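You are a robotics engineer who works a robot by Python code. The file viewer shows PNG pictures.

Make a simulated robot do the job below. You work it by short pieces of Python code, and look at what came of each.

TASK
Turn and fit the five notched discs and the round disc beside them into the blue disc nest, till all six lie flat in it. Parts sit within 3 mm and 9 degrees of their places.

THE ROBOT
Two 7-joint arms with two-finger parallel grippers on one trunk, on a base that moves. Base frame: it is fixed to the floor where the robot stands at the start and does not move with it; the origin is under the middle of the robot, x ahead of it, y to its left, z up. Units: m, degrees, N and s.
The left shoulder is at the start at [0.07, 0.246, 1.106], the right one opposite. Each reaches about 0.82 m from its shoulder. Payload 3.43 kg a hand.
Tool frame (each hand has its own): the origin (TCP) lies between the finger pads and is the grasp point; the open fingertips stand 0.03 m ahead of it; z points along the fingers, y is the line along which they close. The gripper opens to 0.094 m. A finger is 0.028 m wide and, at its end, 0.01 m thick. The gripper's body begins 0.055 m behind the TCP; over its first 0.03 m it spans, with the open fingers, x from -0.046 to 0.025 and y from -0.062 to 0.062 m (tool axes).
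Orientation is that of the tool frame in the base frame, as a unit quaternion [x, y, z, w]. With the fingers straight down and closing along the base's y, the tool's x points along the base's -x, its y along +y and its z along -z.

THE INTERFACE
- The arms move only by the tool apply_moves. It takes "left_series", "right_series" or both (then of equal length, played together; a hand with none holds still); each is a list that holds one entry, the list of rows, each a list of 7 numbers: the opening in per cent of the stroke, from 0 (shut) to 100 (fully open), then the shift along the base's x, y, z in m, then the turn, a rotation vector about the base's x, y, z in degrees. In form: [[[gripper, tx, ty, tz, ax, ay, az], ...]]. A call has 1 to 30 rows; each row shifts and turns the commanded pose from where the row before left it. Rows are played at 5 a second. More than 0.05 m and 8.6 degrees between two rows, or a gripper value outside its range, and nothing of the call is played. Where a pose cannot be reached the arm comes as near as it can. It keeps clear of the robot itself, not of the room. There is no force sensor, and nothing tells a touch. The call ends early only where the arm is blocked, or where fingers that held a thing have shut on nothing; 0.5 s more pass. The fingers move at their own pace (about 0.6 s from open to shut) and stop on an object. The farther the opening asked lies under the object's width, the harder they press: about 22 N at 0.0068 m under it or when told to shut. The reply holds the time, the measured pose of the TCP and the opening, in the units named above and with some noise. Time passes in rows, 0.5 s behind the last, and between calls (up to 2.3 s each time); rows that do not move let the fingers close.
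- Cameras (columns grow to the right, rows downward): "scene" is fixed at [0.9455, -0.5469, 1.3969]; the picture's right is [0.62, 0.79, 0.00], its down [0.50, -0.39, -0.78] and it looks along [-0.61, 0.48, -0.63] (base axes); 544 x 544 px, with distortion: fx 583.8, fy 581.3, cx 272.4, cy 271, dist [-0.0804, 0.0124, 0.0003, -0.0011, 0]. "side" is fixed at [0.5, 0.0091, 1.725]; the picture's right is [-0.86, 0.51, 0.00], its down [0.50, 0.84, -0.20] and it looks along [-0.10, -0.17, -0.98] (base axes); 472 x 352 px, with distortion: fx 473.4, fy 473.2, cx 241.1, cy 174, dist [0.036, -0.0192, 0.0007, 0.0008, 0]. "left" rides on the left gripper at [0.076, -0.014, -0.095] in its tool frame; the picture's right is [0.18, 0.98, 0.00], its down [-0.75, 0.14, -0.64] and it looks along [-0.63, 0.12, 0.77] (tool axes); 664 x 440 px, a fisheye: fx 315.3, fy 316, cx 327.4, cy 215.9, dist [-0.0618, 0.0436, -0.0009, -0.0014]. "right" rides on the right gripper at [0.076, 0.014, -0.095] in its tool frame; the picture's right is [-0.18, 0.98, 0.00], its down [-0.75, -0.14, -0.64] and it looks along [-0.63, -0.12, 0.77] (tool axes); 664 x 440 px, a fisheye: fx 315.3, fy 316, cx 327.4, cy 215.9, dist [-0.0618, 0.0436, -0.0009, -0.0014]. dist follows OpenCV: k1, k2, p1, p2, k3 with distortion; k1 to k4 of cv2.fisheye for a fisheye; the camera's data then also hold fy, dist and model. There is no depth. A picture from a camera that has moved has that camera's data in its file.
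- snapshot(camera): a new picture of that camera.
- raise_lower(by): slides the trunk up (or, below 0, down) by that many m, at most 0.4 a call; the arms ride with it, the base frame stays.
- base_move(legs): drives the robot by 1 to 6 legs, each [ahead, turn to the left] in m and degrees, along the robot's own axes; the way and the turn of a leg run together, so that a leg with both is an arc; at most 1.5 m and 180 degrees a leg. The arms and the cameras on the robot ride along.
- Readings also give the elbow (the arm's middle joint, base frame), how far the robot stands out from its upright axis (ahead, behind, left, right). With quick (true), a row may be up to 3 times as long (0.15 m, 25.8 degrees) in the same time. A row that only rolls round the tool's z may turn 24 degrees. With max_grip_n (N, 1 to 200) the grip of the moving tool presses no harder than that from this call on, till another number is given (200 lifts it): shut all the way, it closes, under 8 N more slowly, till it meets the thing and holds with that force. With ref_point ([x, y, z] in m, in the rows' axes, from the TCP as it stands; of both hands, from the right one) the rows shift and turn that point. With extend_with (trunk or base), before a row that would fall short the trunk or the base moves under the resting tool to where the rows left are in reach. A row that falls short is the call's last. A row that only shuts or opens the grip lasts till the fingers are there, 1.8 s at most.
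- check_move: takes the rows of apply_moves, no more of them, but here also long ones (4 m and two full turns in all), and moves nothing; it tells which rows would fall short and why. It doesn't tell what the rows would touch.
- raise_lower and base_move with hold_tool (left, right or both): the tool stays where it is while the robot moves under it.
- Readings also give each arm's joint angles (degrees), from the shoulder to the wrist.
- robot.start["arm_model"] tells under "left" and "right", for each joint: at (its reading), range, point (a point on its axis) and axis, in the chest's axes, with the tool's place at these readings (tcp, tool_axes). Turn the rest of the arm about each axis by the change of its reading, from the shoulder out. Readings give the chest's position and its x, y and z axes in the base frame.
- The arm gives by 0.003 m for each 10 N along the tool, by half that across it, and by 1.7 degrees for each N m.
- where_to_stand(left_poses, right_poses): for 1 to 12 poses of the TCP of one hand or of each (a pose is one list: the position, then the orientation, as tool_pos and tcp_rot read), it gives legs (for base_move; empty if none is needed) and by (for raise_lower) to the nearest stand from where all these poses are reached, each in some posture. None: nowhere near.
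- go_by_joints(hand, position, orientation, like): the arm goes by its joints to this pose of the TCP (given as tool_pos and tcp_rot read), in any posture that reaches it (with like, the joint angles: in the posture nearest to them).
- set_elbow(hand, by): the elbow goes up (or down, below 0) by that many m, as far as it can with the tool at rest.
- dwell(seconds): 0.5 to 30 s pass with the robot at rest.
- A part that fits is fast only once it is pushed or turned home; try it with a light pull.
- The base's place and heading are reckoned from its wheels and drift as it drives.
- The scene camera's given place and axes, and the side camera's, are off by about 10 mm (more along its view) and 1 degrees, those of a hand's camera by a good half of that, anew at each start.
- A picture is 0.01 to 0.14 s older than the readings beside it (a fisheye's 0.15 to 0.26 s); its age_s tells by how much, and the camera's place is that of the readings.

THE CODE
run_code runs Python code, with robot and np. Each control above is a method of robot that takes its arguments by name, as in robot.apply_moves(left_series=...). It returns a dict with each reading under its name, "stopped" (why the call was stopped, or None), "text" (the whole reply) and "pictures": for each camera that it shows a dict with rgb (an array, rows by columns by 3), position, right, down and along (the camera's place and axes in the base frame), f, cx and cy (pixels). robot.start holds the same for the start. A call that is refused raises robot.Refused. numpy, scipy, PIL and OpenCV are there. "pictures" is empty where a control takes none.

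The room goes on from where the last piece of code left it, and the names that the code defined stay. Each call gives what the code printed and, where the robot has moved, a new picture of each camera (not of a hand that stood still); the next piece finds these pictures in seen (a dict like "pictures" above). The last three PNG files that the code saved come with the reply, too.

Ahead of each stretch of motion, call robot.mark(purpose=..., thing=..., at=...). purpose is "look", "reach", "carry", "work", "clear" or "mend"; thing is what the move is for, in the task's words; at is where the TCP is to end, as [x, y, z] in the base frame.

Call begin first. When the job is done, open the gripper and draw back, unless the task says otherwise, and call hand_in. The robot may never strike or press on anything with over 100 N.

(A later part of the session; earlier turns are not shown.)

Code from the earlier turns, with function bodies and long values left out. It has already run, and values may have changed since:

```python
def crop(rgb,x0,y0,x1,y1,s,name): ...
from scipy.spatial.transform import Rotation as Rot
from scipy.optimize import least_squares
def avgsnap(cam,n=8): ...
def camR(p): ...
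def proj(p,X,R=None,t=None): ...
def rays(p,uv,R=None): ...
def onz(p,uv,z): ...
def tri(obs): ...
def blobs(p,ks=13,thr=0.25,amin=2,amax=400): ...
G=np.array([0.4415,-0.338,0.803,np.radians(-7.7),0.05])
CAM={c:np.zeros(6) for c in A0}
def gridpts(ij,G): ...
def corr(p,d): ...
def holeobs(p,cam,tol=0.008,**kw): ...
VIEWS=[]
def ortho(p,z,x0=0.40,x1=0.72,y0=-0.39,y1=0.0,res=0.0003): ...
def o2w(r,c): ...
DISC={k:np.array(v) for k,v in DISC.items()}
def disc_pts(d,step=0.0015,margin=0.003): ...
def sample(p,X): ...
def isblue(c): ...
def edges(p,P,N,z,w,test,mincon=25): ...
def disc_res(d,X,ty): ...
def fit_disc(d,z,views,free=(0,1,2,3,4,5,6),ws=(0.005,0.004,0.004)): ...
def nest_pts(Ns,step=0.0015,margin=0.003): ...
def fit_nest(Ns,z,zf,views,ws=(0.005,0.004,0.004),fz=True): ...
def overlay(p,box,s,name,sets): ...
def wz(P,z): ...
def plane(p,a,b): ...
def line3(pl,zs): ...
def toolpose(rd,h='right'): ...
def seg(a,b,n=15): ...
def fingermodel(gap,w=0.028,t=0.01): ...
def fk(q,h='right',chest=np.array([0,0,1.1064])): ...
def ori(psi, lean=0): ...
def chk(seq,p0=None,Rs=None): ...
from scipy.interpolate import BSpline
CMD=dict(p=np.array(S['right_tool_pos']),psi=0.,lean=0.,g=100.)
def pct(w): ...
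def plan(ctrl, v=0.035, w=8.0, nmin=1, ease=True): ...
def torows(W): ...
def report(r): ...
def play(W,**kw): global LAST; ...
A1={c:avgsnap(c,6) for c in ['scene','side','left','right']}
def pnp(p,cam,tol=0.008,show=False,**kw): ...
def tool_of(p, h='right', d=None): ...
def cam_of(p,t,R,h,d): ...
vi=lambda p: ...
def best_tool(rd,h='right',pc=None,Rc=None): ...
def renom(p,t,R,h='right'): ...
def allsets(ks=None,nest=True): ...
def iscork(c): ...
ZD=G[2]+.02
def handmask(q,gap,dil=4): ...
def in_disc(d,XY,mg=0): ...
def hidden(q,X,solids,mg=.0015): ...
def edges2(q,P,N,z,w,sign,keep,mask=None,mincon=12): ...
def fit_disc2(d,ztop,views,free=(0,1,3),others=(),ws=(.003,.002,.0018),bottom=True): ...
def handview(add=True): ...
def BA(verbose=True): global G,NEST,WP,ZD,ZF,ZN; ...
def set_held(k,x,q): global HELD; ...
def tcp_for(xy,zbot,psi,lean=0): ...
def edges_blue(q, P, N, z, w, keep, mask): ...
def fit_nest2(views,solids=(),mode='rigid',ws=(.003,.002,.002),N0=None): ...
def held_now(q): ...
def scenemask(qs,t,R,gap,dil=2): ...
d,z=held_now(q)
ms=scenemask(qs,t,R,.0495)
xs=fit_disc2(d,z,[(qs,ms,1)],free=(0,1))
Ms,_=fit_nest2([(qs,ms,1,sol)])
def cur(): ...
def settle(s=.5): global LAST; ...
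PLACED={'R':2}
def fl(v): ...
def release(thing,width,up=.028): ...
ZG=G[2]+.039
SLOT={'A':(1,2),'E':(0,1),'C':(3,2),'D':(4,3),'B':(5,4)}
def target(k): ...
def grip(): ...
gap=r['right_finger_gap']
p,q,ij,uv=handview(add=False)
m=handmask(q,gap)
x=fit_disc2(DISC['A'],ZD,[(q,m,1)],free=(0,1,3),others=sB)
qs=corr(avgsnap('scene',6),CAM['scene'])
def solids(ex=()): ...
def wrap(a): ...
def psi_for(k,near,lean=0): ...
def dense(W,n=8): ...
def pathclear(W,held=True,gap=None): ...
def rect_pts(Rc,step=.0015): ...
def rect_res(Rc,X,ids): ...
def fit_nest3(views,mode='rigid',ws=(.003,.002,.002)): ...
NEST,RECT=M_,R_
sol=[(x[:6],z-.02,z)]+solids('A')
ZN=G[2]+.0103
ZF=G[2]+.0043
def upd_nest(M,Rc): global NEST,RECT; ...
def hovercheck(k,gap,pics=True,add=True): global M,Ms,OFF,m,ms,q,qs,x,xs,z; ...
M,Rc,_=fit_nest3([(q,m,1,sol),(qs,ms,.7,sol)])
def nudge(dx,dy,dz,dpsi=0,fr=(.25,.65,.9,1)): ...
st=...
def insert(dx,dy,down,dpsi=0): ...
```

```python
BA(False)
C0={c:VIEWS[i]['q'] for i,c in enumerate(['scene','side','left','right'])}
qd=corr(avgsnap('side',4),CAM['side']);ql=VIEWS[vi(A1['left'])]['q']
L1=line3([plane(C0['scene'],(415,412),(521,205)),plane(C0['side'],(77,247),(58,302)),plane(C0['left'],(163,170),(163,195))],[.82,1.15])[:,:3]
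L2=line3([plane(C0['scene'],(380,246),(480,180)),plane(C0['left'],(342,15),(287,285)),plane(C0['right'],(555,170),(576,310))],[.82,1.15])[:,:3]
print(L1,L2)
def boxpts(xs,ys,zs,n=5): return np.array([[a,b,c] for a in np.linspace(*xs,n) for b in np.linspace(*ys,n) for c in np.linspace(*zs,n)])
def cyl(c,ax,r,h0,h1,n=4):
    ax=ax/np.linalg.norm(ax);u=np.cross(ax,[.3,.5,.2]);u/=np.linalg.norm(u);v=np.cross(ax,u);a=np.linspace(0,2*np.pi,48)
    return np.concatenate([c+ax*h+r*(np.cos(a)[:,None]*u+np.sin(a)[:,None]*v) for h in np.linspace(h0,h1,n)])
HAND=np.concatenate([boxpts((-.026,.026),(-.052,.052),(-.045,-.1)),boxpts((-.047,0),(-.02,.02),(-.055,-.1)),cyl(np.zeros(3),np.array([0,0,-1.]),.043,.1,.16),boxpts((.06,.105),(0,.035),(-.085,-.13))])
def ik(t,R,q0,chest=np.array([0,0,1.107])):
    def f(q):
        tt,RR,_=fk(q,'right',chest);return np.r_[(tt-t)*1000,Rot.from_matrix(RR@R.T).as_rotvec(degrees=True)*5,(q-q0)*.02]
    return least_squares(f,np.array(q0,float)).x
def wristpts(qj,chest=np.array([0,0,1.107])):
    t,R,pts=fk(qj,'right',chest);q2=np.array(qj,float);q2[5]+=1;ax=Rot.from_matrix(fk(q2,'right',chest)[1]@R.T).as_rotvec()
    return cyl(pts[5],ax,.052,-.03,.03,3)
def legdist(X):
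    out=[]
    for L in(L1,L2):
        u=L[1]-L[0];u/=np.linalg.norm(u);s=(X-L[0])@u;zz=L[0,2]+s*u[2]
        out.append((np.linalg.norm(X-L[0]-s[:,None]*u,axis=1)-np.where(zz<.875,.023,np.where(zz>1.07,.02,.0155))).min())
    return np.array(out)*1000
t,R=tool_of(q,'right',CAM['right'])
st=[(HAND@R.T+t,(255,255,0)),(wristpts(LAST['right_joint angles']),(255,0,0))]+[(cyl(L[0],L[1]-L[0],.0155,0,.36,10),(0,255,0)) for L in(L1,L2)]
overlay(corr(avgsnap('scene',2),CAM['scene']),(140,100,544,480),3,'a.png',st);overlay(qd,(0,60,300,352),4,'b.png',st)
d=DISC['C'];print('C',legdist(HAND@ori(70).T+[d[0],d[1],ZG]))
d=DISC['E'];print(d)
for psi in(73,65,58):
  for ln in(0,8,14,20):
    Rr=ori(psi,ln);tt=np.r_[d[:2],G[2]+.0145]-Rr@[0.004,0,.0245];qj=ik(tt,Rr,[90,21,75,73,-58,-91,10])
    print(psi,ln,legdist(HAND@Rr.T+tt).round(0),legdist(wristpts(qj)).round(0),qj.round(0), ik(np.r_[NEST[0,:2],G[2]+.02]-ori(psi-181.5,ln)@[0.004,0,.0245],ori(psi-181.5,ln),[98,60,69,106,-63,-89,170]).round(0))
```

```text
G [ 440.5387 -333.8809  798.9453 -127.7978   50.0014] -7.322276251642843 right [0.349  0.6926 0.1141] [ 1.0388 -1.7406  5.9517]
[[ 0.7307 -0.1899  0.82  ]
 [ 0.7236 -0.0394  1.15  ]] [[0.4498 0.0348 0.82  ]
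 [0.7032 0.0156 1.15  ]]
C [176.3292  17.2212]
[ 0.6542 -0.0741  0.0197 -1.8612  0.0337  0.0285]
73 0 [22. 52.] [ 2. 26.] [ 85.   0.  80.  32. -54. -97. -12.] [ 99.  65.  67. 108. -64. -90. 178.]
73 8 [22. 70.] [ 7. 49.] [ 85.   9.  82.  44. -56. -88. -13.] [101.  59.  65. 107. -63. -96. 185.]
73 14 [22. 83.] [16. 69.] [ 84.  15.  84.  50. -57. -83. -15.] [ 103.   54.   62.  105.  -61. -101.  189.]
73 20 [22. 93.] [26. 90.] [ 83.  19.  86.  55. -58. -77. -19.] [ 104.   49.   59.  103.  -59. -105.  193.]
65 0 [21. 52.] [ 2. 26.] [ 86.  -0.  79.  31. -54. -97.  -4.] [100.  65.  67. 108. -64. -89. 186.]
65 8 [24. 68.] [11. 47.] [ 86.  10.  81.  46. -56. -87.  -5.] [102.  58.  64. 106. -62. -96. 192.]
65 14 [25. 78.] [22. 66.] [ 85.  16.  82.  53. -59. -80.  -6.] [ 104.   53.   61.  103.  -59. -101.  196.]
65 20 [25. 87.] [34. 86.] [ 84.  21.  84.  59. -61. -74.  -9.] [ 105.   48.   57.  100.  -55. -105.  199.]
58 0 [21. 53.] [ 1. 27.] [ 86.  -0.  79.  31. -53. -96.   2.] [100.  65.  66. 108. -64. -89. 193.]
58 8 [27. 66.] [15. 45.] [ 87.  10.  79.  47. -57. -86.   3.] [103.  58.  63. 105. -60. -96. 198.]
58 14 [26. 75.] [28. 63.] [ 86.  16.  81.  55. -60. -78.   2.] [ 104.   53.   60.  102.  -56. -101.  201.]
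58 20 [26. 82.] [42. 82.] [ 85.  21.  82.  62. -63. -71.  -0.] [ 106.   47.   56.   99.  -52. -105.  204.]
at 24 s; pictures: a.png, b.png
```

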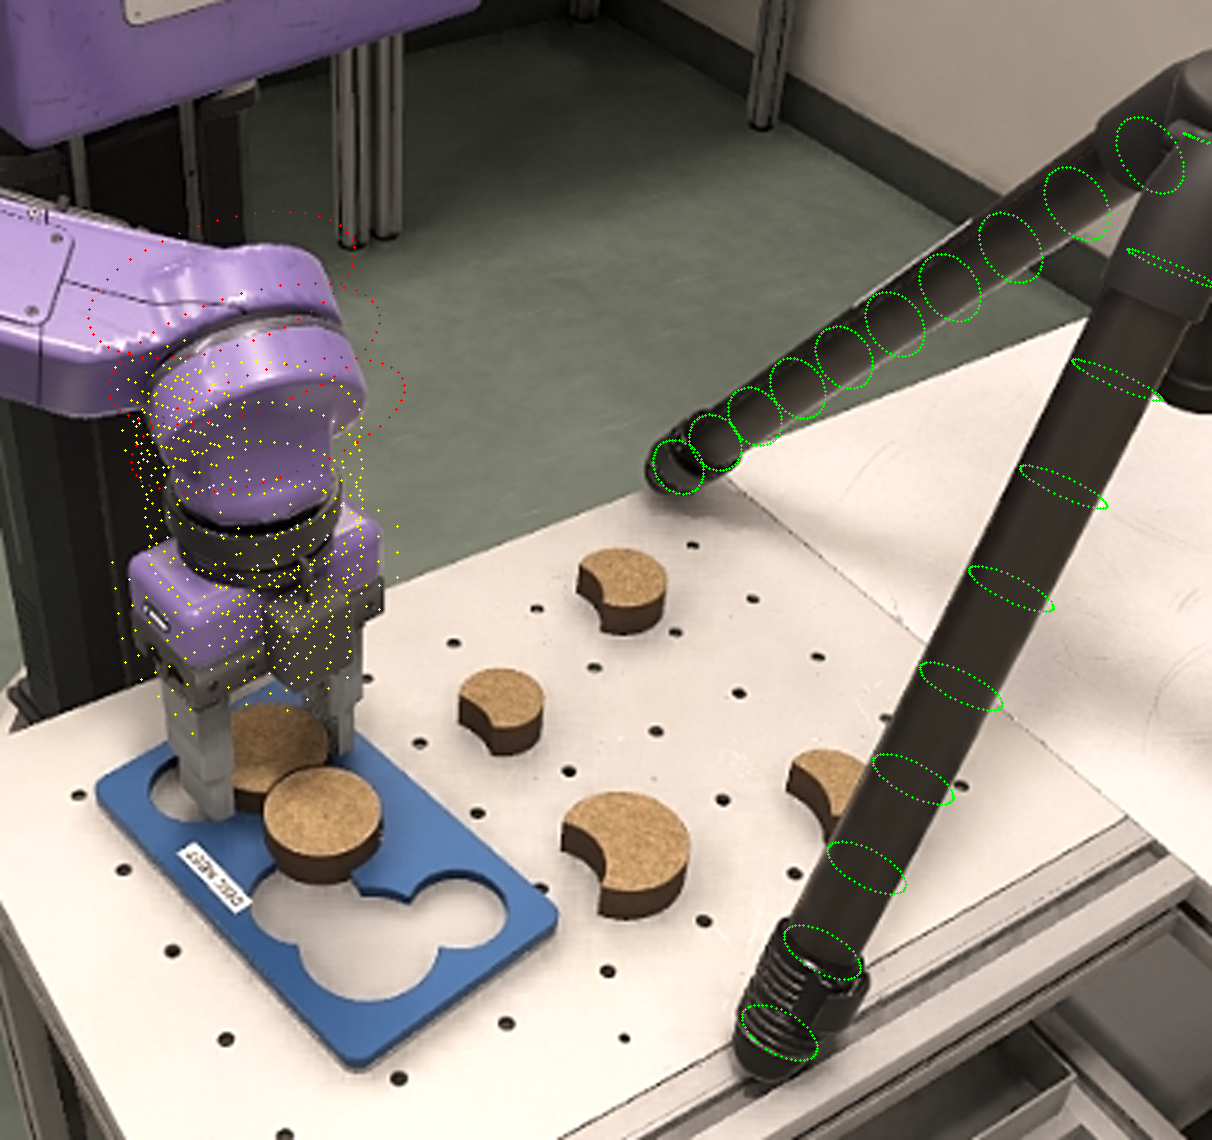

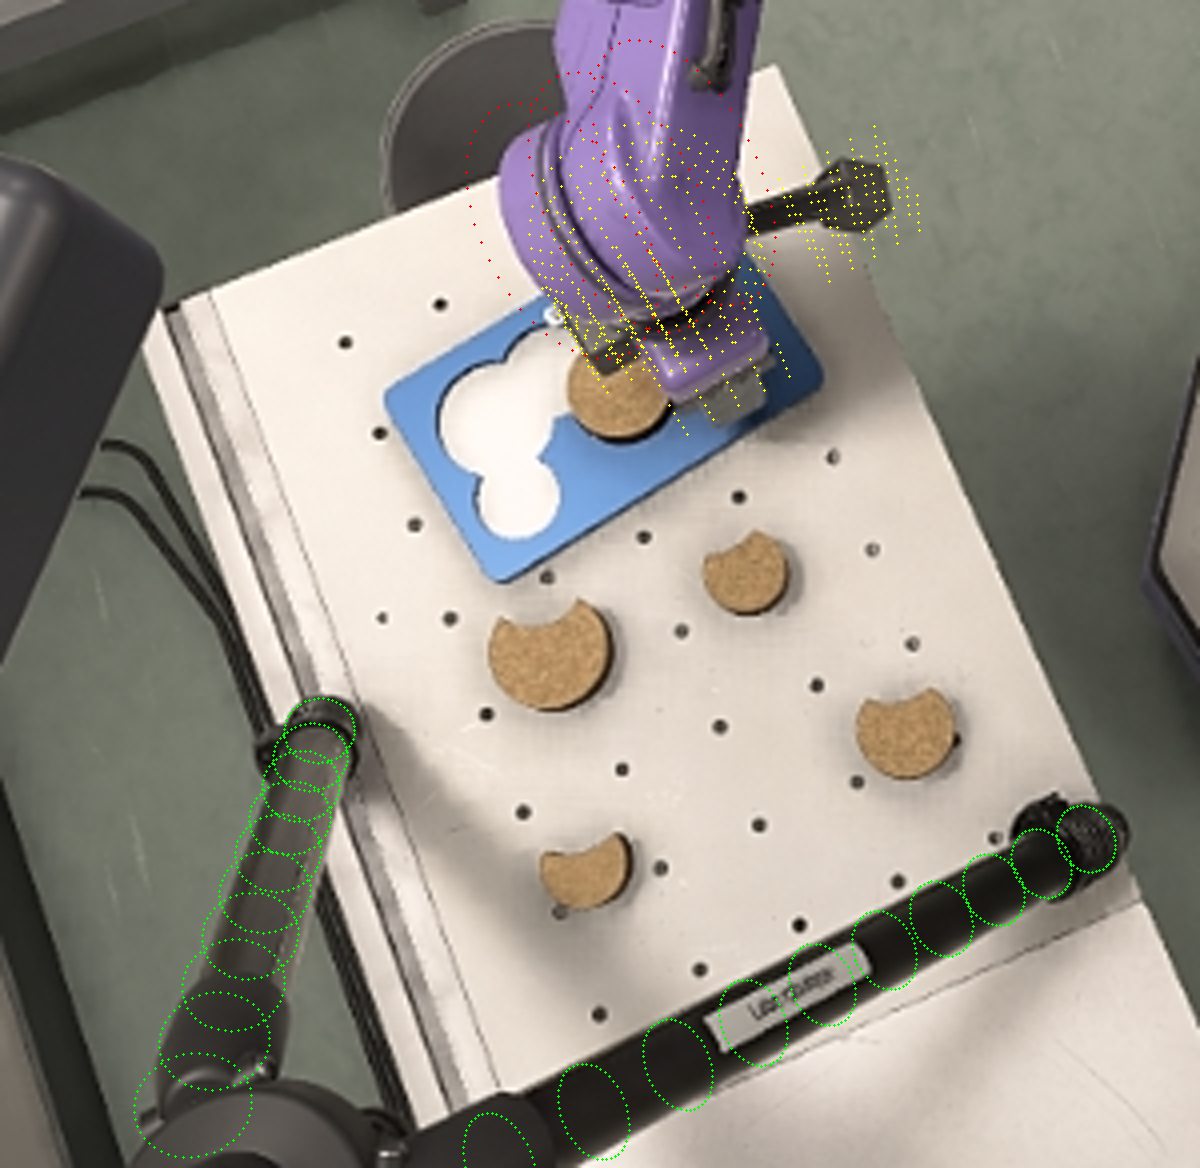

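```python
def plan(ctrl,v=0.035,w=8.2,ein=2.2,eout=4.0):
    C=np.array([cur()]+[list(c) for c in ctrl],float)
    k=min(2,len(C)-1); kn=np.r_[[0]*k,np.linspace(0,1,len(C)-k+1),[1]*k]
    Q=BSpline(kn,C,k)(np.linspace(0,1,600)); d=np.diff(Q,axis=0)
    cost=np.maximum(np.linalg.norm(d[:,:3],axis=1)/v,np.linalg.norm(d[:,3:5],axis=1)/w)+1e-9
    s=np.r_[0,np.cumsum(cost)]
    for n in range(1,200):
        i=np.arange(n); sp=np.minimum(1,np.minimum((i+.7)/ein,(n-i-.6)/eout))
        if sp.sum()>=s[-1]: break
    u=np.cumsum(sp)/sp.sum()*s[-1]
    return np.stack([np.interp(u,s,Q[:,j]) for j in range(6)],-1)
def wristpts(qj,chest=np.array([0,0,1.107])):
    t,R,pts=fk(qj,'right',chest);q2=np.array(qj,float);q2[5]+=1;ax=Rot.from_matrix(fk(q2,'right',chest)[1]@R.T).as_rotvec()
    return cyl(pts[5],ax,.043,-.026,.026,3)
def tripodclear(W):
    qj=np.array(LAST['right_joint angles'],float);a=[];b=[]
    for w in W:
        R=ori(w[3],w[4]);qj=ik(w[:3],R,qj);a.append(legdist(HAND@R.T+w[:3]));b.append(legdist(wristpts(qj)))
    print('tripod: hand',np.min(a,0).round(0),'wrist',np.min(b,0).round(0),'end joints',qj.round(0),'rows',len(W))
def placed(k):
    DISC[k]=target(k);PLACED[k]=SLOT[k][0]
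placed('A');release('large notched disc with the shallow notch',.066)
d=DISC['C'];ZG=G[2]+.0395;psi=np.degrees(d[3])+180;p0=CMD['p'];g=pct(.062)
W=plan([[p0[0],p0[1]+.02,.89,10,0,g],[d[0],d[1]-.012,.888,psi,0,g],[d[0],d[1],.862,psi,0,g],[d[0],d[1],ZG,psi,0,g]],v=.032)
pathclear(W,False);tripodclear(W)
```

```text
stopped None t 25.3 pos [ 0.4884 -0.26    0.8686] err mm [ 0.4319  0.674  -0.6923] rot err [0.   0.   0.06] gap 0.066 [101.6, 58.5, 68.7, 106.9, -60.0, -92.3, 74.4] chest [0.0006, -0.0005, 1.1068]
{'fA': 16.8, 'fC': 8.2, 'fR': 23.6}
tripod: hand [159.  17.] wrist [164.  59.] end joints [ 89.  25.  79.  93. -63. -94.  25.] rows 13
at 25 s; pictures: scene, right, side
```

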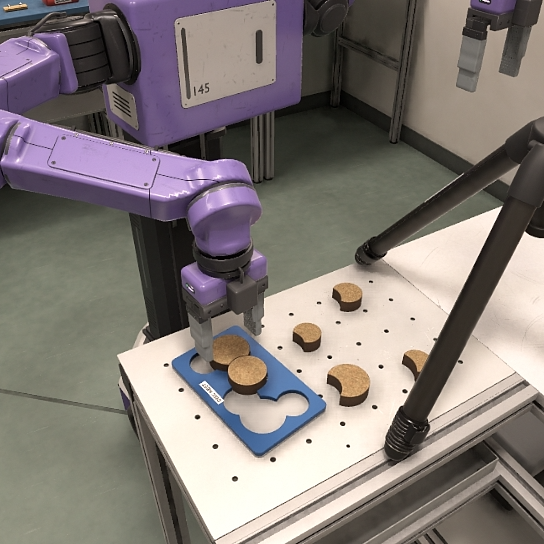

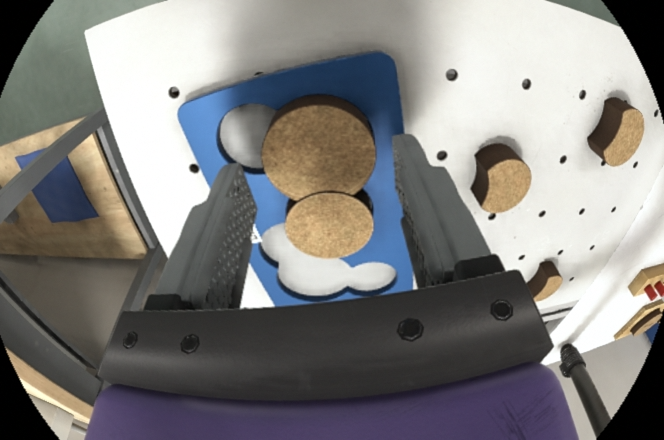

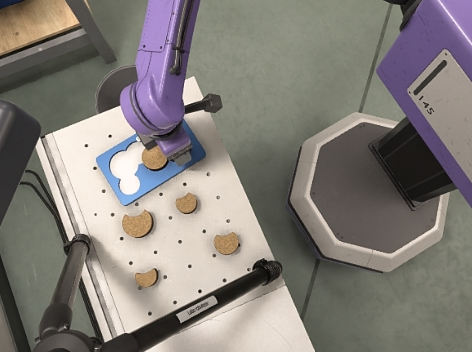

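```python
NAME={'C':'middle-sized notched disc','D':'large notched disc with the deep notch','B':'small notched disc with the shallow notch','E':'small notched disc with the deep notch'}
def pick(k,W):
    global gap,q,m,x
    robot.mark(purpose='reach',thing=NAME[k],at=fl(W[-1,:3]))
    r=play(W)
    if r['stopped'] or np.linalg.norm(np.array(r['right_tool_pos'])-W[-1,:3])>.005: print('NOT THERE');return
    r=grip();gap=r['right_finger_gap']
    p,q,ij,uv=handview();m=handmask(q,gap)
    x=fit_disc2(DISC[k],ZD,[(q,m,1)],free=(0,1,2,3,4),others=solids(k));DISC[k]=x[:6].copy()
    set_held(k,x,q)
    overlay(q,(200,80,440,300),4,'a.png',[(wz(disc_pts(x[:6],margin=0)[0],zz),(255,255,0)) for zz in(ZD,G[2])])
T=np.r_[d[:2],ZG]-ori(psi)@[.001,-.0007,0]
W=plan([[p0[0],p0[1]+.02,.89,10,0,g],[T[0],T[1]-.012,.888,psi,0,g],[T[0],T[1],.862,psi,0,g],[*T,psi,0,g]],v=.032)
pick('C',W)
```

```text
stopped None t 28.3 pos [ 0.4973 -0.0498  0.8367] err mm [ 1.2804  0.392  -1.7453] rot err [ 0.07 -0.09  0.09] gap 0.0633 [88.1, 25.1, 79.7, 92.3, -63.9, -94.3, 25.6] chest [0.0009, 0.0005, 1.1071]
stopped None t 29.6 pos [ 0.497  -0.0504  0.8392] err mm [ 0.9804 -0.208   0.7547] rot err [ 0.07 -0.09  0.09] gap 0.045 [88.3, 25.2, 79.6, 92.5, -63.8, -94.2, 25.6] chest [0.001, 0.0003, 1.1071]
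pnp right 10 rms 0.1 [0.2656 0.7841 0.1298] [ 0.6315 -2.9144  4.7059]
seen tool - cmd [-0.04 -1.45  0.47] [ 0.18 -0.04  0.06]
disc [496.71 -51.83  22.65] -109.34 [ 37.82  25.78 818.95] med 0.063 [12, 48, 35] notch pts 33
held [-0.0036 -0.7629 19.9744] -0.22902449449580178 tool-cmd [-0.0386 -1.4469  0.4747]
at 30 s; pictures: scene, right, side, a.png
```

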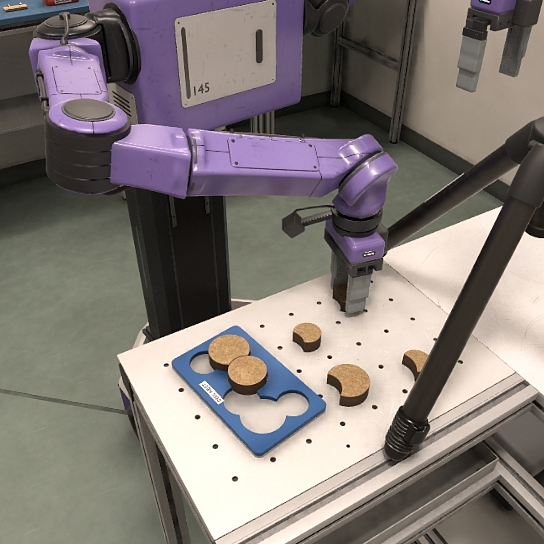

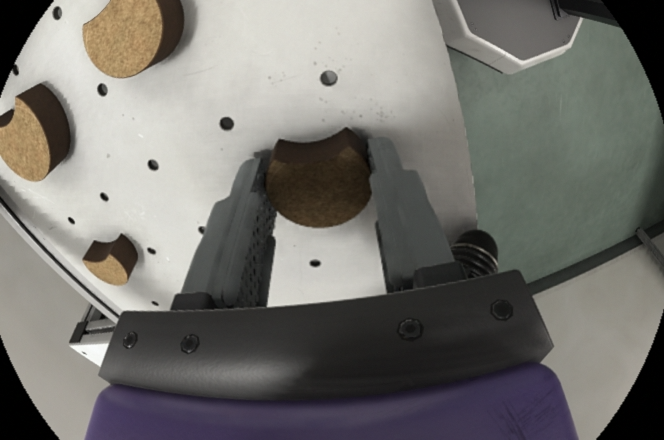

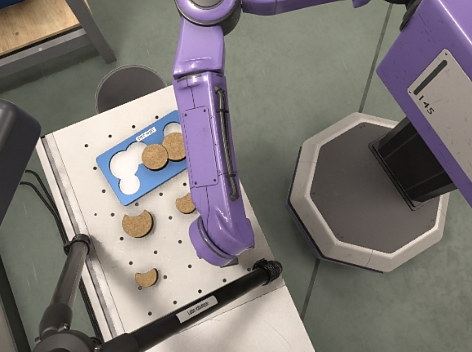

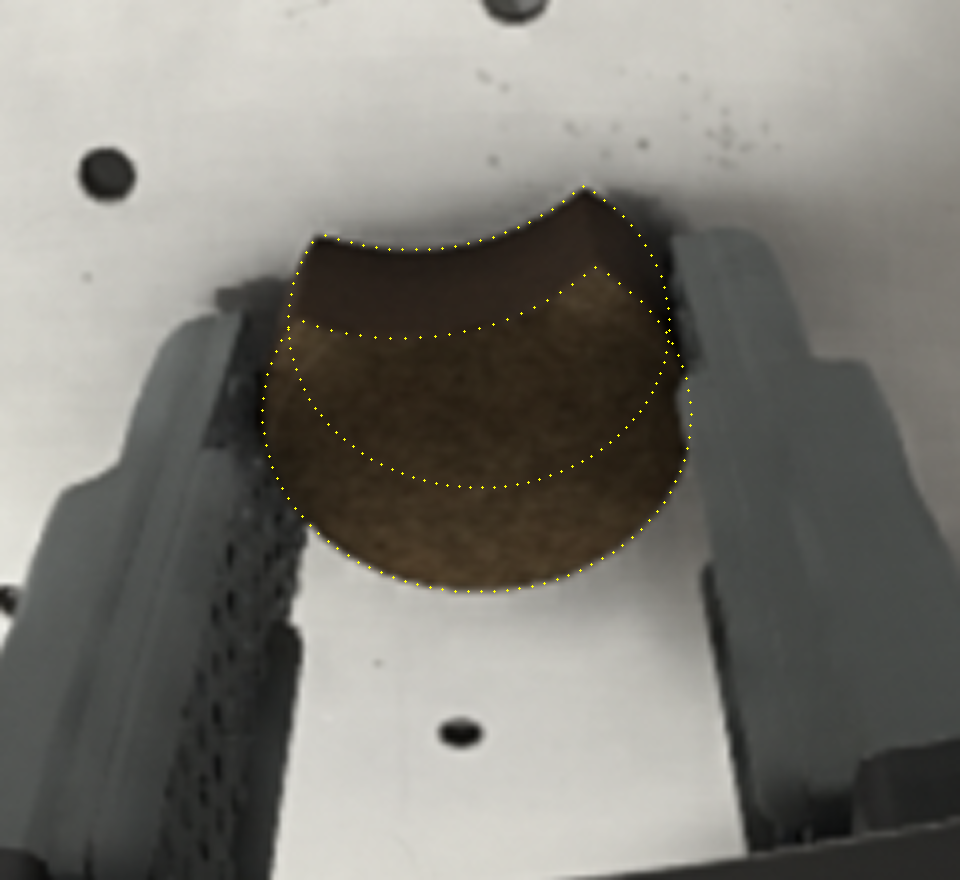

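```python
def track_nest():
    qs=corr(avgsnap('scene',6),CAM['scene']);t,R=tool_of(q,'right',CAM['right'])
    M,Rc,_=fit_nest3([(qs,scenemask(qs,t,R,gap),1,solids())]);upd_nest(M,Rc)
def carryplan(k,near,lean=0,lift=(0,0),mid=None,v=.03):
    tg=target(k);psi=psi_for(k,near,lean);u=np.array([np.cos(tg[3]),np.sin(tg[3]),0])
    T=tcp_for(tg[:2],ZN+.0035,psi,lean)-.0025*u;p0=CMD['p'];ps0=CMD['psi']
    c=[[p0[0]+lift[0],p0[1]+lift[1],p0[2]+.05,ps0,lean,0]]+([] if mid is None else mid)+[[*(T-.008*u+[0,0,.04]),psi,lean,0],[*(T-.003*u+[0,0,.014]),psi,lean,0],[*T,psi,lean,0]]
    W=plan(c,v=v);print(psi);pathclear(W,gap=gap);tripodclear(W)
    return W,fl(tcp_for(tg[:2],ZF,psi,lean))
track_nest()
W,at=carryplan('C',-48,lift=(0,-.008))
robot.mark(purpose='carry',thing=NAME['C'],at=at)
play(W);settle(1.0);hovercheck('C',gap)
```

```text
nest shift [-0.05  0.19] -0.14 med 0.157 [190, 123, 164]
-47.85994154536999
{'dB': 24.8, 'fR': 9.6, 'dR': 3.5}
tripod: hand [134.  20.] wrist [150.  65.] end joints [101.  49.  64.  86. -56. -87. 107.] rows 19
stopped None t 33.9 pos [ 0.5593 -0.2928  0.8515] err mm [-0.8696 -0.0745 -1.2197] rot err [-0.05 -0.1   0.06] gap 0.045 [102.4, 49.0, 62.2, 86.6, -55.3, -86.0, 106.9] chest [0.001, 0.0002, 1.1069]
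stopped None t 34.9 pos [ 0.5597 -0.2927  0.8516] err mm [-0.4696  0.0255 -1.1197] rot err [-0.05 -0.1   0.06] gap 0.045 [102.4, 49.0, 62.2, 86.5, -55.3, -86.0, 106.9] chest [0.001, 0.0002, 1.1069]
pnp right 5 rms 0.11 [0.3445 0.7513 0.1047] [ 1.5584 -1.5759  5.7812]
seen tool - cmd [ 0.54  0.43 -0.09] [ 0.   -0.05  0.05]
pred [ 560.1684 -292.8086] 132.42 above rim 3.41 above floor 9.41
disc [ 560.21 -292.72   22.65] 132.13 [ 37.82  25.78 832.65] med 0.095 [35, 45, 0] notch pts 28
nest shift [ 0.42 -0.21] 0.07 med 0.153 [56, 90, 109, 185, 0]
nest shift [-0.01  0.08] -0.02 med 0.145 [136, 60, 63]
nest shift [ 0.33 -0.13] 0.08 med 0.195 [56, 91, 110, 185, 0, 136, 60, 64]
disc [ 560.14 -292.72   22.65] 132.13 [ 37.82  25.78 832.65] med 0.276 [43, 2, 32] notch pts 2
disc [ 560.19 -292.73   22.65] 132.09 [ 37.82  25.78 832.67] med 0.13 [35, 45, 0, 43, 2, 33] notch pts 30
OFFSET hand [ 1.85 -1.14] scene [ 2.24 -1.41] joint [ 1.91 -1.23] turn -0.36 bottom over table 13.72
at 35 s; pictures: scene, right, side, a.png, b.png
```

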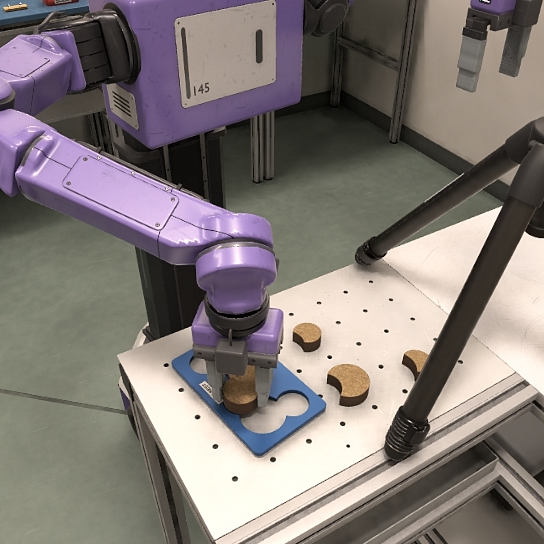

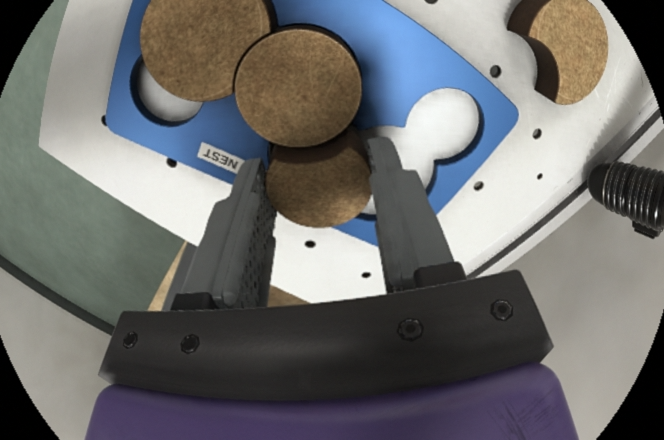

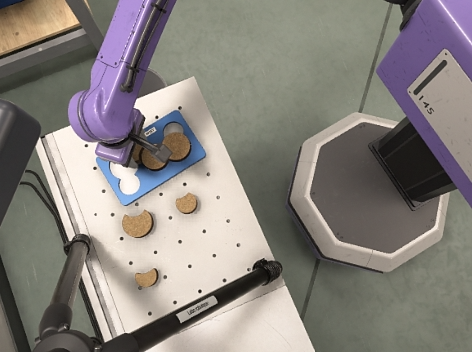

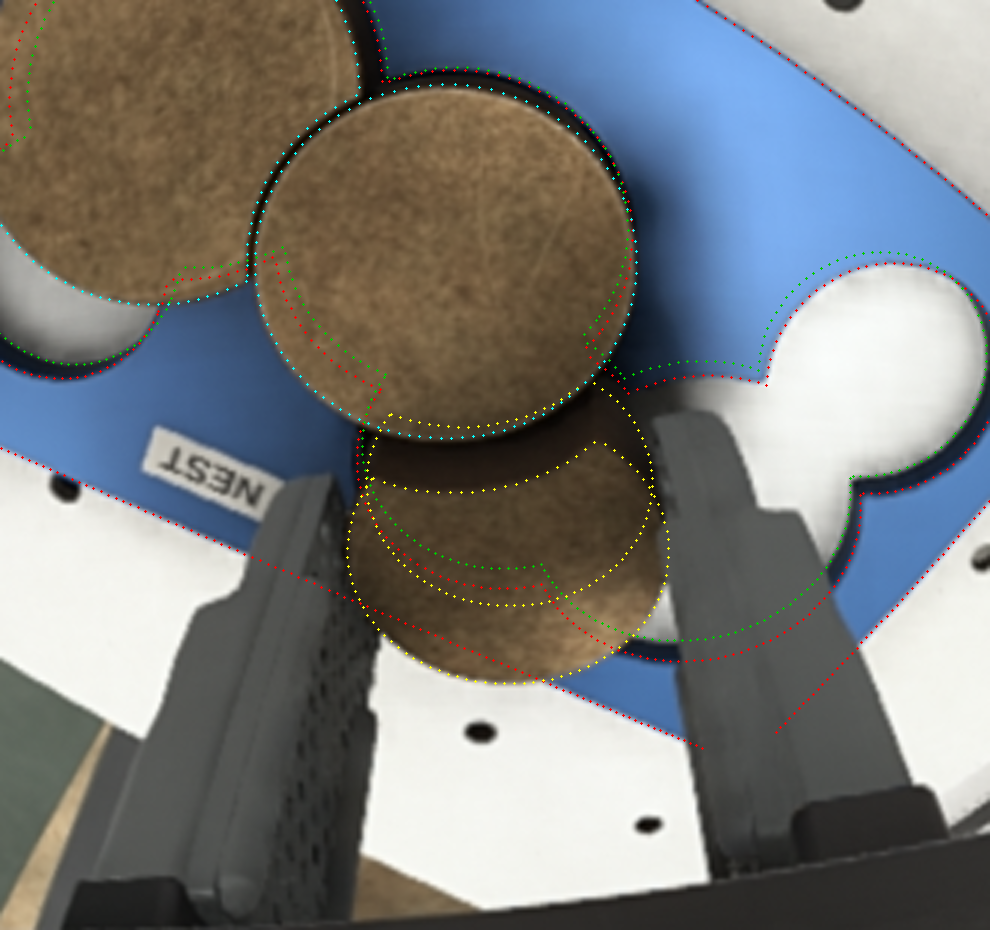

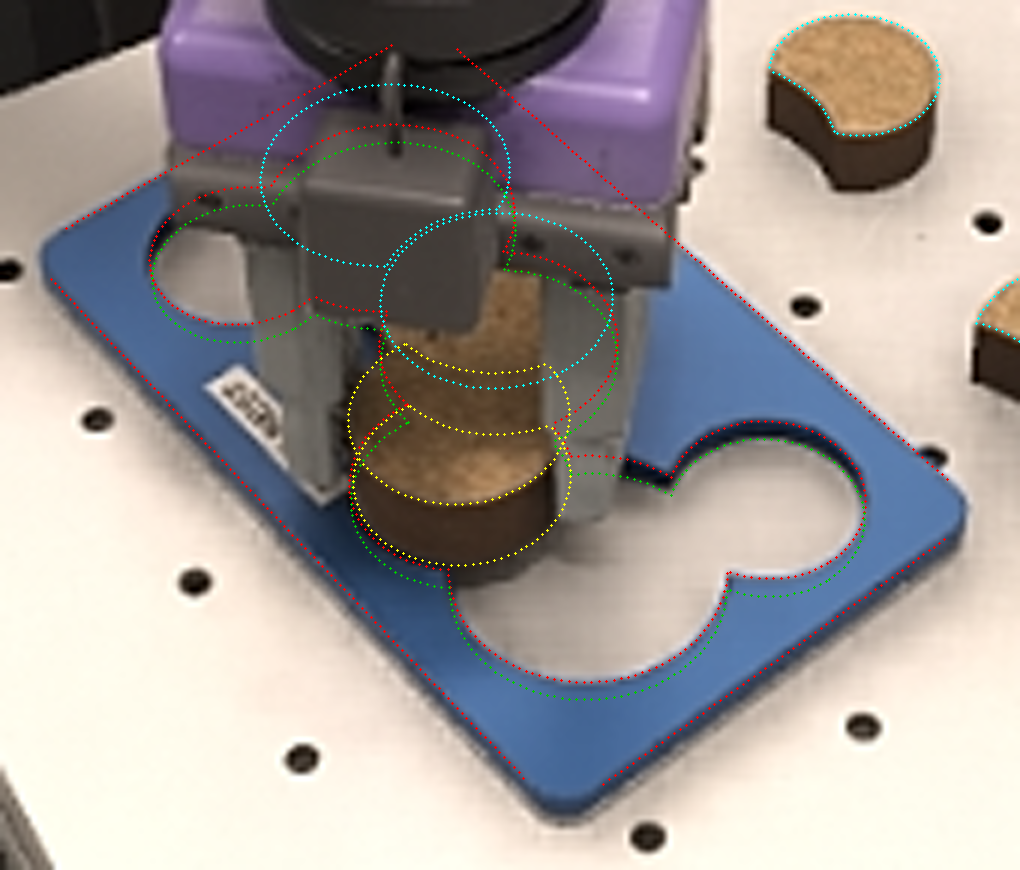

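```python
def insert(dx,dy,down,dpsi=0):
    w=cur();d=np.array([dx/1000,dy/1000,0,dpsi,0,0]);d[:3]+=(ori(w[3],w[4])-ori(w[3]+dpsi,w[4]))@HELD['c']
    play(np.array([w+d*f+[0,0,-down/1000*g,0,0,0] for f,g in[(.3,.02),(.75,.08),(1,.17),(1,.28),(1,.44),(1,.66),(1,.88),(1,1)]]));settle()
insert(-1.95,1.25,9.2,.3);hovercheck('C',gap,add=False)
```

```text
stopped None t 36.9 pos [ 0.5578 -0.2921  0.8427] err mm [-0.4169 -0.6275 -0.8197] rot err [-0.05 -0.1  -0.24] gap 0.045 [100.8, 49.1, 63.2, 86.7, -56.6, -85.6, 107.2] chest [0.0005, -0.001, 1.1057]
stopped None t 37.4 pos [ 0.558  -0.292   0.8427] err mm [-0.2169 -0.5275 -0.8197] rot err [-0.05 -0.1  -0.24] gap 0.045 [100.8, 49.1, 63.2, 86.7, -56.6, -85.5, 107.2] chest [0.0006, -0.001, 1.1057]
pnp right 5 rms 0.13 [0.3378 0.704  0.1796] [ 1.8865 -1.9843  5.7889]
seen tool - cmd [ 0.62  0.66 -0.29] [ 0.02 -0.07 -0.19]
pred [ 558.2971 -291.3182] 132.48 above rim -5.99 above floor 0.01
disc [ 558.36 -291.23   22.65] 132.48 [ 37.82  25.78 823.25] med 0.075 [7, 21, 0] notch pts 0
nest shift [ 0.06 -0.17] 0.01 med 0.124 [47, 99, 120, 198, 0]
nest shift [-0.33  0.23] -0.09 med 0.149 [137, 54, 62]
nest shift [-0.02 -0.08] 0.03 med 0.199 [47, 99, 119, 197, 0, 138, 55, 63]
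disc [ 558.1  -291.16   22.65] 132.48 [ 37.82  25.78 823.25] med 0.168 [42, 0, 35] notch pts 0
disc [ 558.24 -291.18   22.65] 131.17 [ 37.82  25.78 823.42] med 0.114 [7, 21, 0, 42, 0, 35] notch pts 0
OFFSET hand [0.02 0.44] scene [0.19 0.14] joint [-0.02  0.39] turn -1.31 bottom over table 4.48
at 37 s; pictures: scene, right, side, a.png, b.png
```

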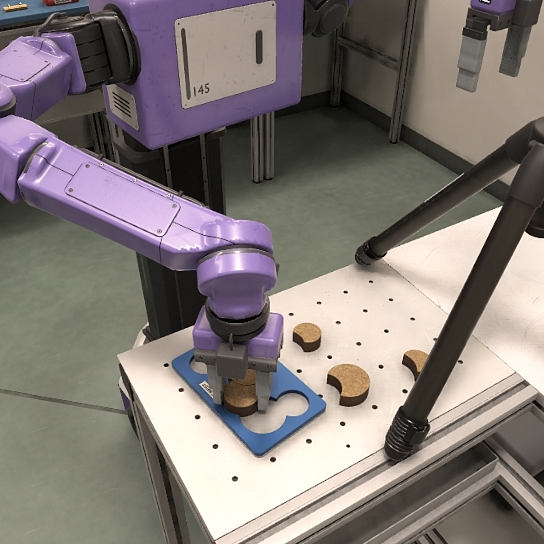

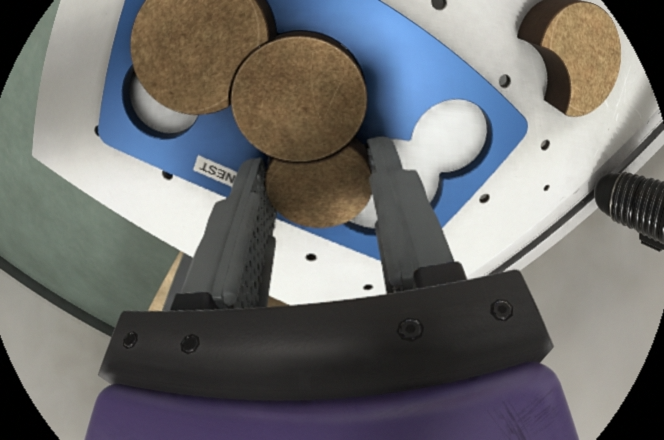

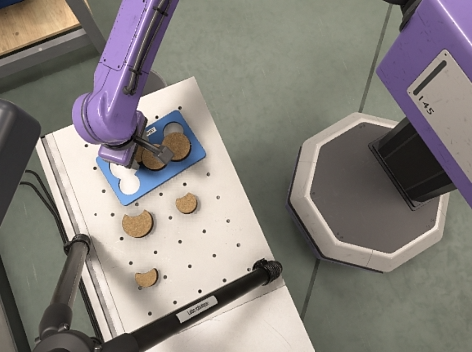

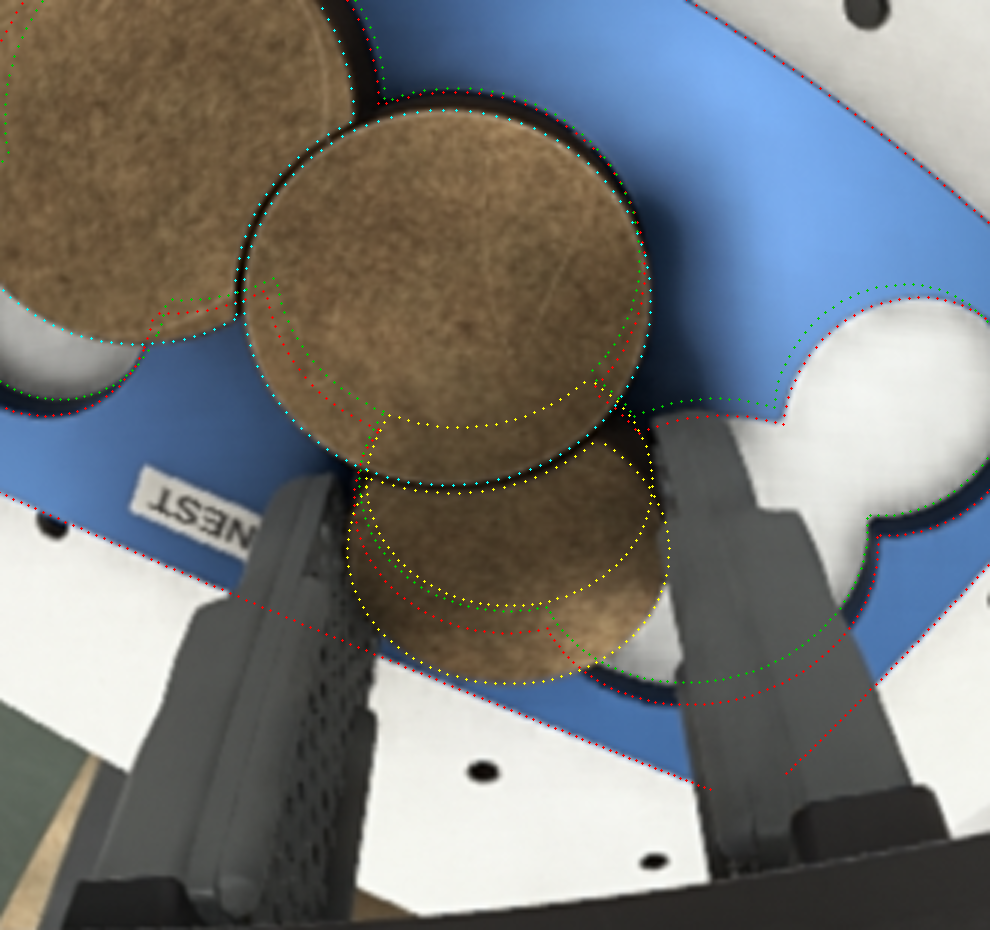

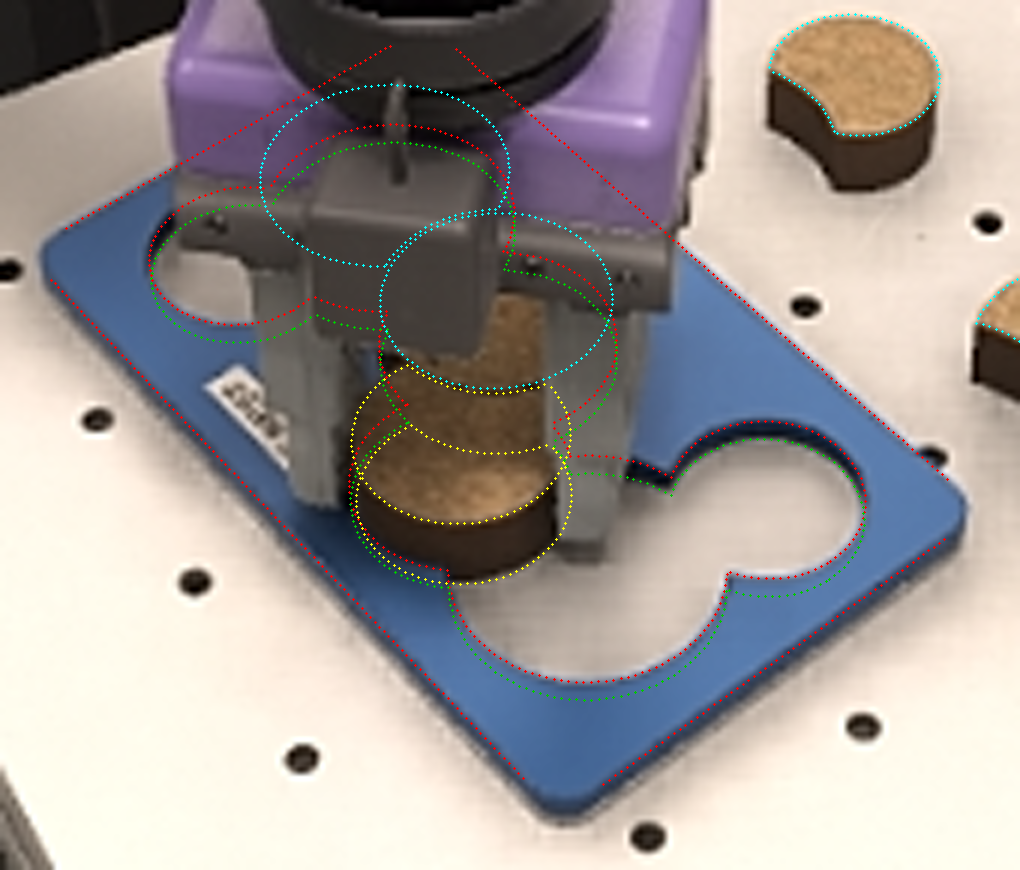

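```python
placed('C');release(NAME['C'],.056)
d=DISC['D'];psi=np.degrees(d[3])+180-5;p0=CMD['p'];g=pct(.072)
T=np.r_[d[:2],ZG]-ori(psi)@[.002,-.0007,0]
W=plan([[p0[0]+.005,p0[1]+.015,.888,CMD['psi']+18,0,g],[T[0]-.003,T[1]-.005,.886,psi,0,g],[T[0],T[1],.862,psi,0,g],[*T,psi,0,g]],v=.03)
pathclear(W,False);tripodclear(W)
assert min(legdist(HAND@ori(w[3]).T+w[:3]).min() for w in W)>15
pick('D',W)
```

```text
stopped None t 38.9 pos [ 0.5583 -0.2914  0.87  ] err mm [ 0.0831  0.0725 -1.5197] rot err [-0.05 -0.1  -0.24] gap 0.0562 [104.5, 49.6, 62.8, 87.6, -53.6, -88.7, 108.3] chest [0.0005, -0.0009, 1.1057]
{'fC': 19.0, 'fR': 21.9, 'fD': 7.6}
tripod: hand [ 34. 133.] wrist [ 58. 125.] end joints [ 86.  26.  82.  63. -59. -96.  -1.] rows 19
stopped None t 43.1 pos [ 0.6222 -0.1671  0.8384] err mm [-0.0555  0.0896 -0.0453] rot err [ 0.03  0.16 -0.1 ] gap 0.072 [85.7, 25.6, 83.2, 62.8, -60.0, -96.6, -0.9] chest [0.0012, 0.0004, 1.1088]
stopped None t 44.0 pos [ 0.6225 -0.1671  0.8379] err mm [ 0.2445  0.0896 -0.5453] rot err [ 0.03  0.16 -0.1 ] gap 0.0553 [85.7, 25.5, 83.1, 62.6, -60.0, -96.5, -1.0] chest [0.0012, 0.0004, 1.1088]
pnp right 14 rms 0.2 [0.3427 0.8552 0.159 ] [ 0.371  -2.6328  5.5873]
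seen tool - cmd [ 0.28 -0.94 -0.06] [0.13 0.21 0.04]
disc [ 622.38 -169.85   27.59] -106.83 [ 34.47  23.45 818.95] med 0.089 [51, 60, 52] notch pts 78
held [ 1.6636 -0.5907 19.4383] -5.611851536893767 tool-cmd [ 0.2803 -0.9417 -0.0584]
at 44 s; pictures: scene, right, side, a.png
```

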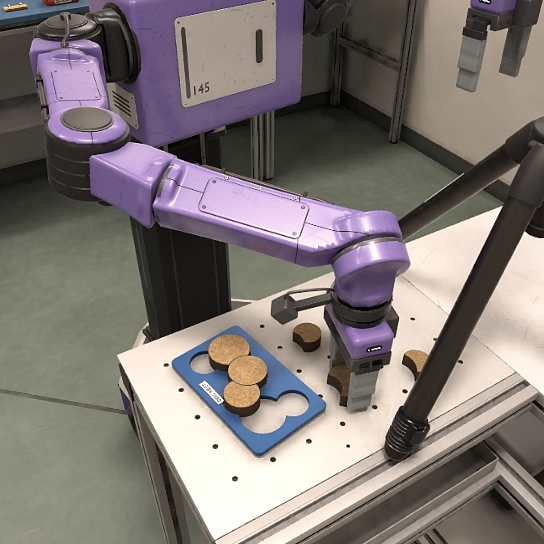

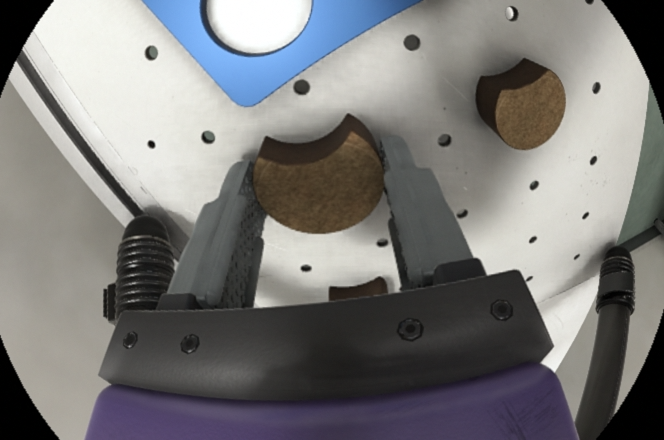

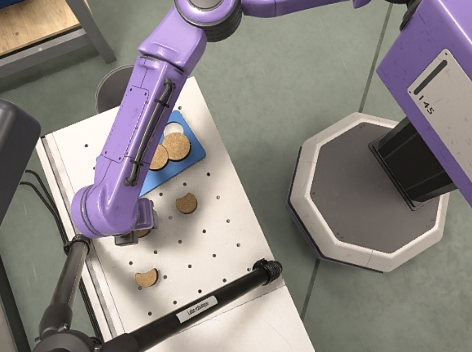

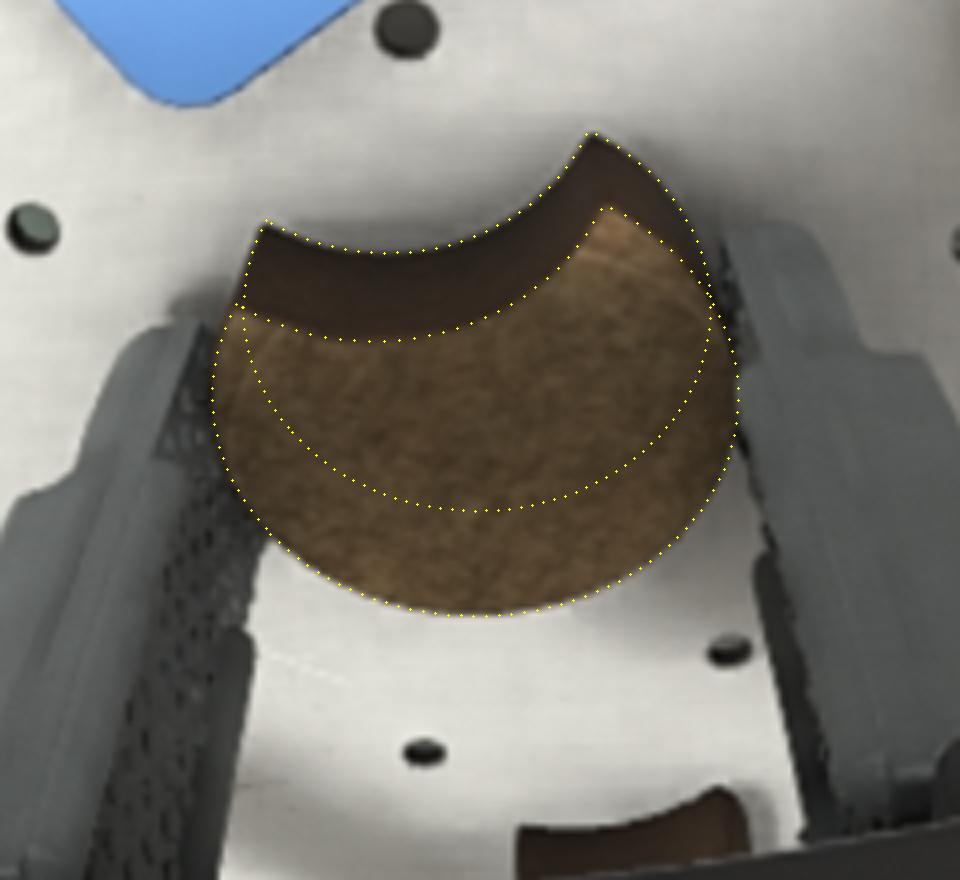

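```python
xb=fit_disc2(DISC['B'],ZD,[(q,m,1)],free=(0,1,2,3,4));print(DISC['B']);DISC['B']=xb[:6]
track_nest()
W,at=carryplan('D',8,lift=(-.002,-.004))
robot.mark(purpose='carry',thing=NAME['D'],at=at)
play(W);settle(1.0);hovercheck('D',gap)
```

```text
disc [ 524.   -155.11   19.67] -91.95 [ 40.53  28.55 818.95] med 0.097 [44, 67, 44] notch pts 44
[ 0.5242 -0.1549  0.0198 -1.6091  0.0411  0.0286]
nest shift [-0.32  0.32] -0.11 med 0.163 [155, 100, 159]
6.631915600078088
{'fC': 11.5, 'dC': 2.7, 'fR': 22.4, 'dR': 14.2}
tripod: hand [ 34. 134.] wrist [ 61. 126.] end joints [ 93.  43.  74.  75. -56. -92.  52.] rows 12
stopped None t 47.0 pos [ 0.5952 -0.2829  0.8514] err mm [-0.8154 -0.3162 -0.7836] rot err [-0.11 -0.12 -0.32] gap 0.0552 [93.5, 43.6, 73.9, 75.6, -56.6, -92.4, 52.1] chest [-0.001, -0.0002, 1.1048]
stopped None t 48.0 pos [ 0.5955 -0.283   0.851 ] err mm [-0.5154 -0.4162 -1.1836] rot err [-0.11 -0.12 -0.21] gap 0.0552 [93.5, 43.6, 73.9, 75.5, -56.6, -92.4, 52.0] chest [-0.001, -0.0002, 1.1048]
pnp right 14 rms 0.13 [0.378 0.728 0.196] [ 1.27   -1.4749  5.8445]
seen tool - cmd [-0.32  0.1  -0.26] [ 0.02 -0.05 -0.16]
pred [ 594.13   -283.2514] -167.91 above rim 3.24 above floor 9.24
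disc [ 594.16 -283.35   27.59] -167.83 [ 34.47  23.45 832.49] med 0.094 [52, 56, 0] notch pts 40
nest shift [ 0.46 -0.14] 0.18 med 0.188 [7, 0, 0, 118, 0]
nest shift [-0.02 -0.07] 0.06 med 0.158 [66, 50, 56]
nest shift [ 0.03 -0.1 ] 0.07 med 0.178 [7, 0, 0, 118, 0, 67, 50, 56]
disc [ 594.81 -283.07   27.59] -167.83 [ 34.47  23.45 832.49] med 0.329 [35, 0, 23] notch pts 0
disc [ 594.45 -283.27   27.59] -167.66 [ 34.47  23.45 832.08] med 0.131 [52, 55, 0, 34, 0, 27] notch pts 40
OFFSET hand [1.69 0.52] scene [2.83 0.84] joint [2.42 0.66] turn 0.03 bottom over table 13.14
at 48 s; pictures: scene, right, side, a.png, b.png
```

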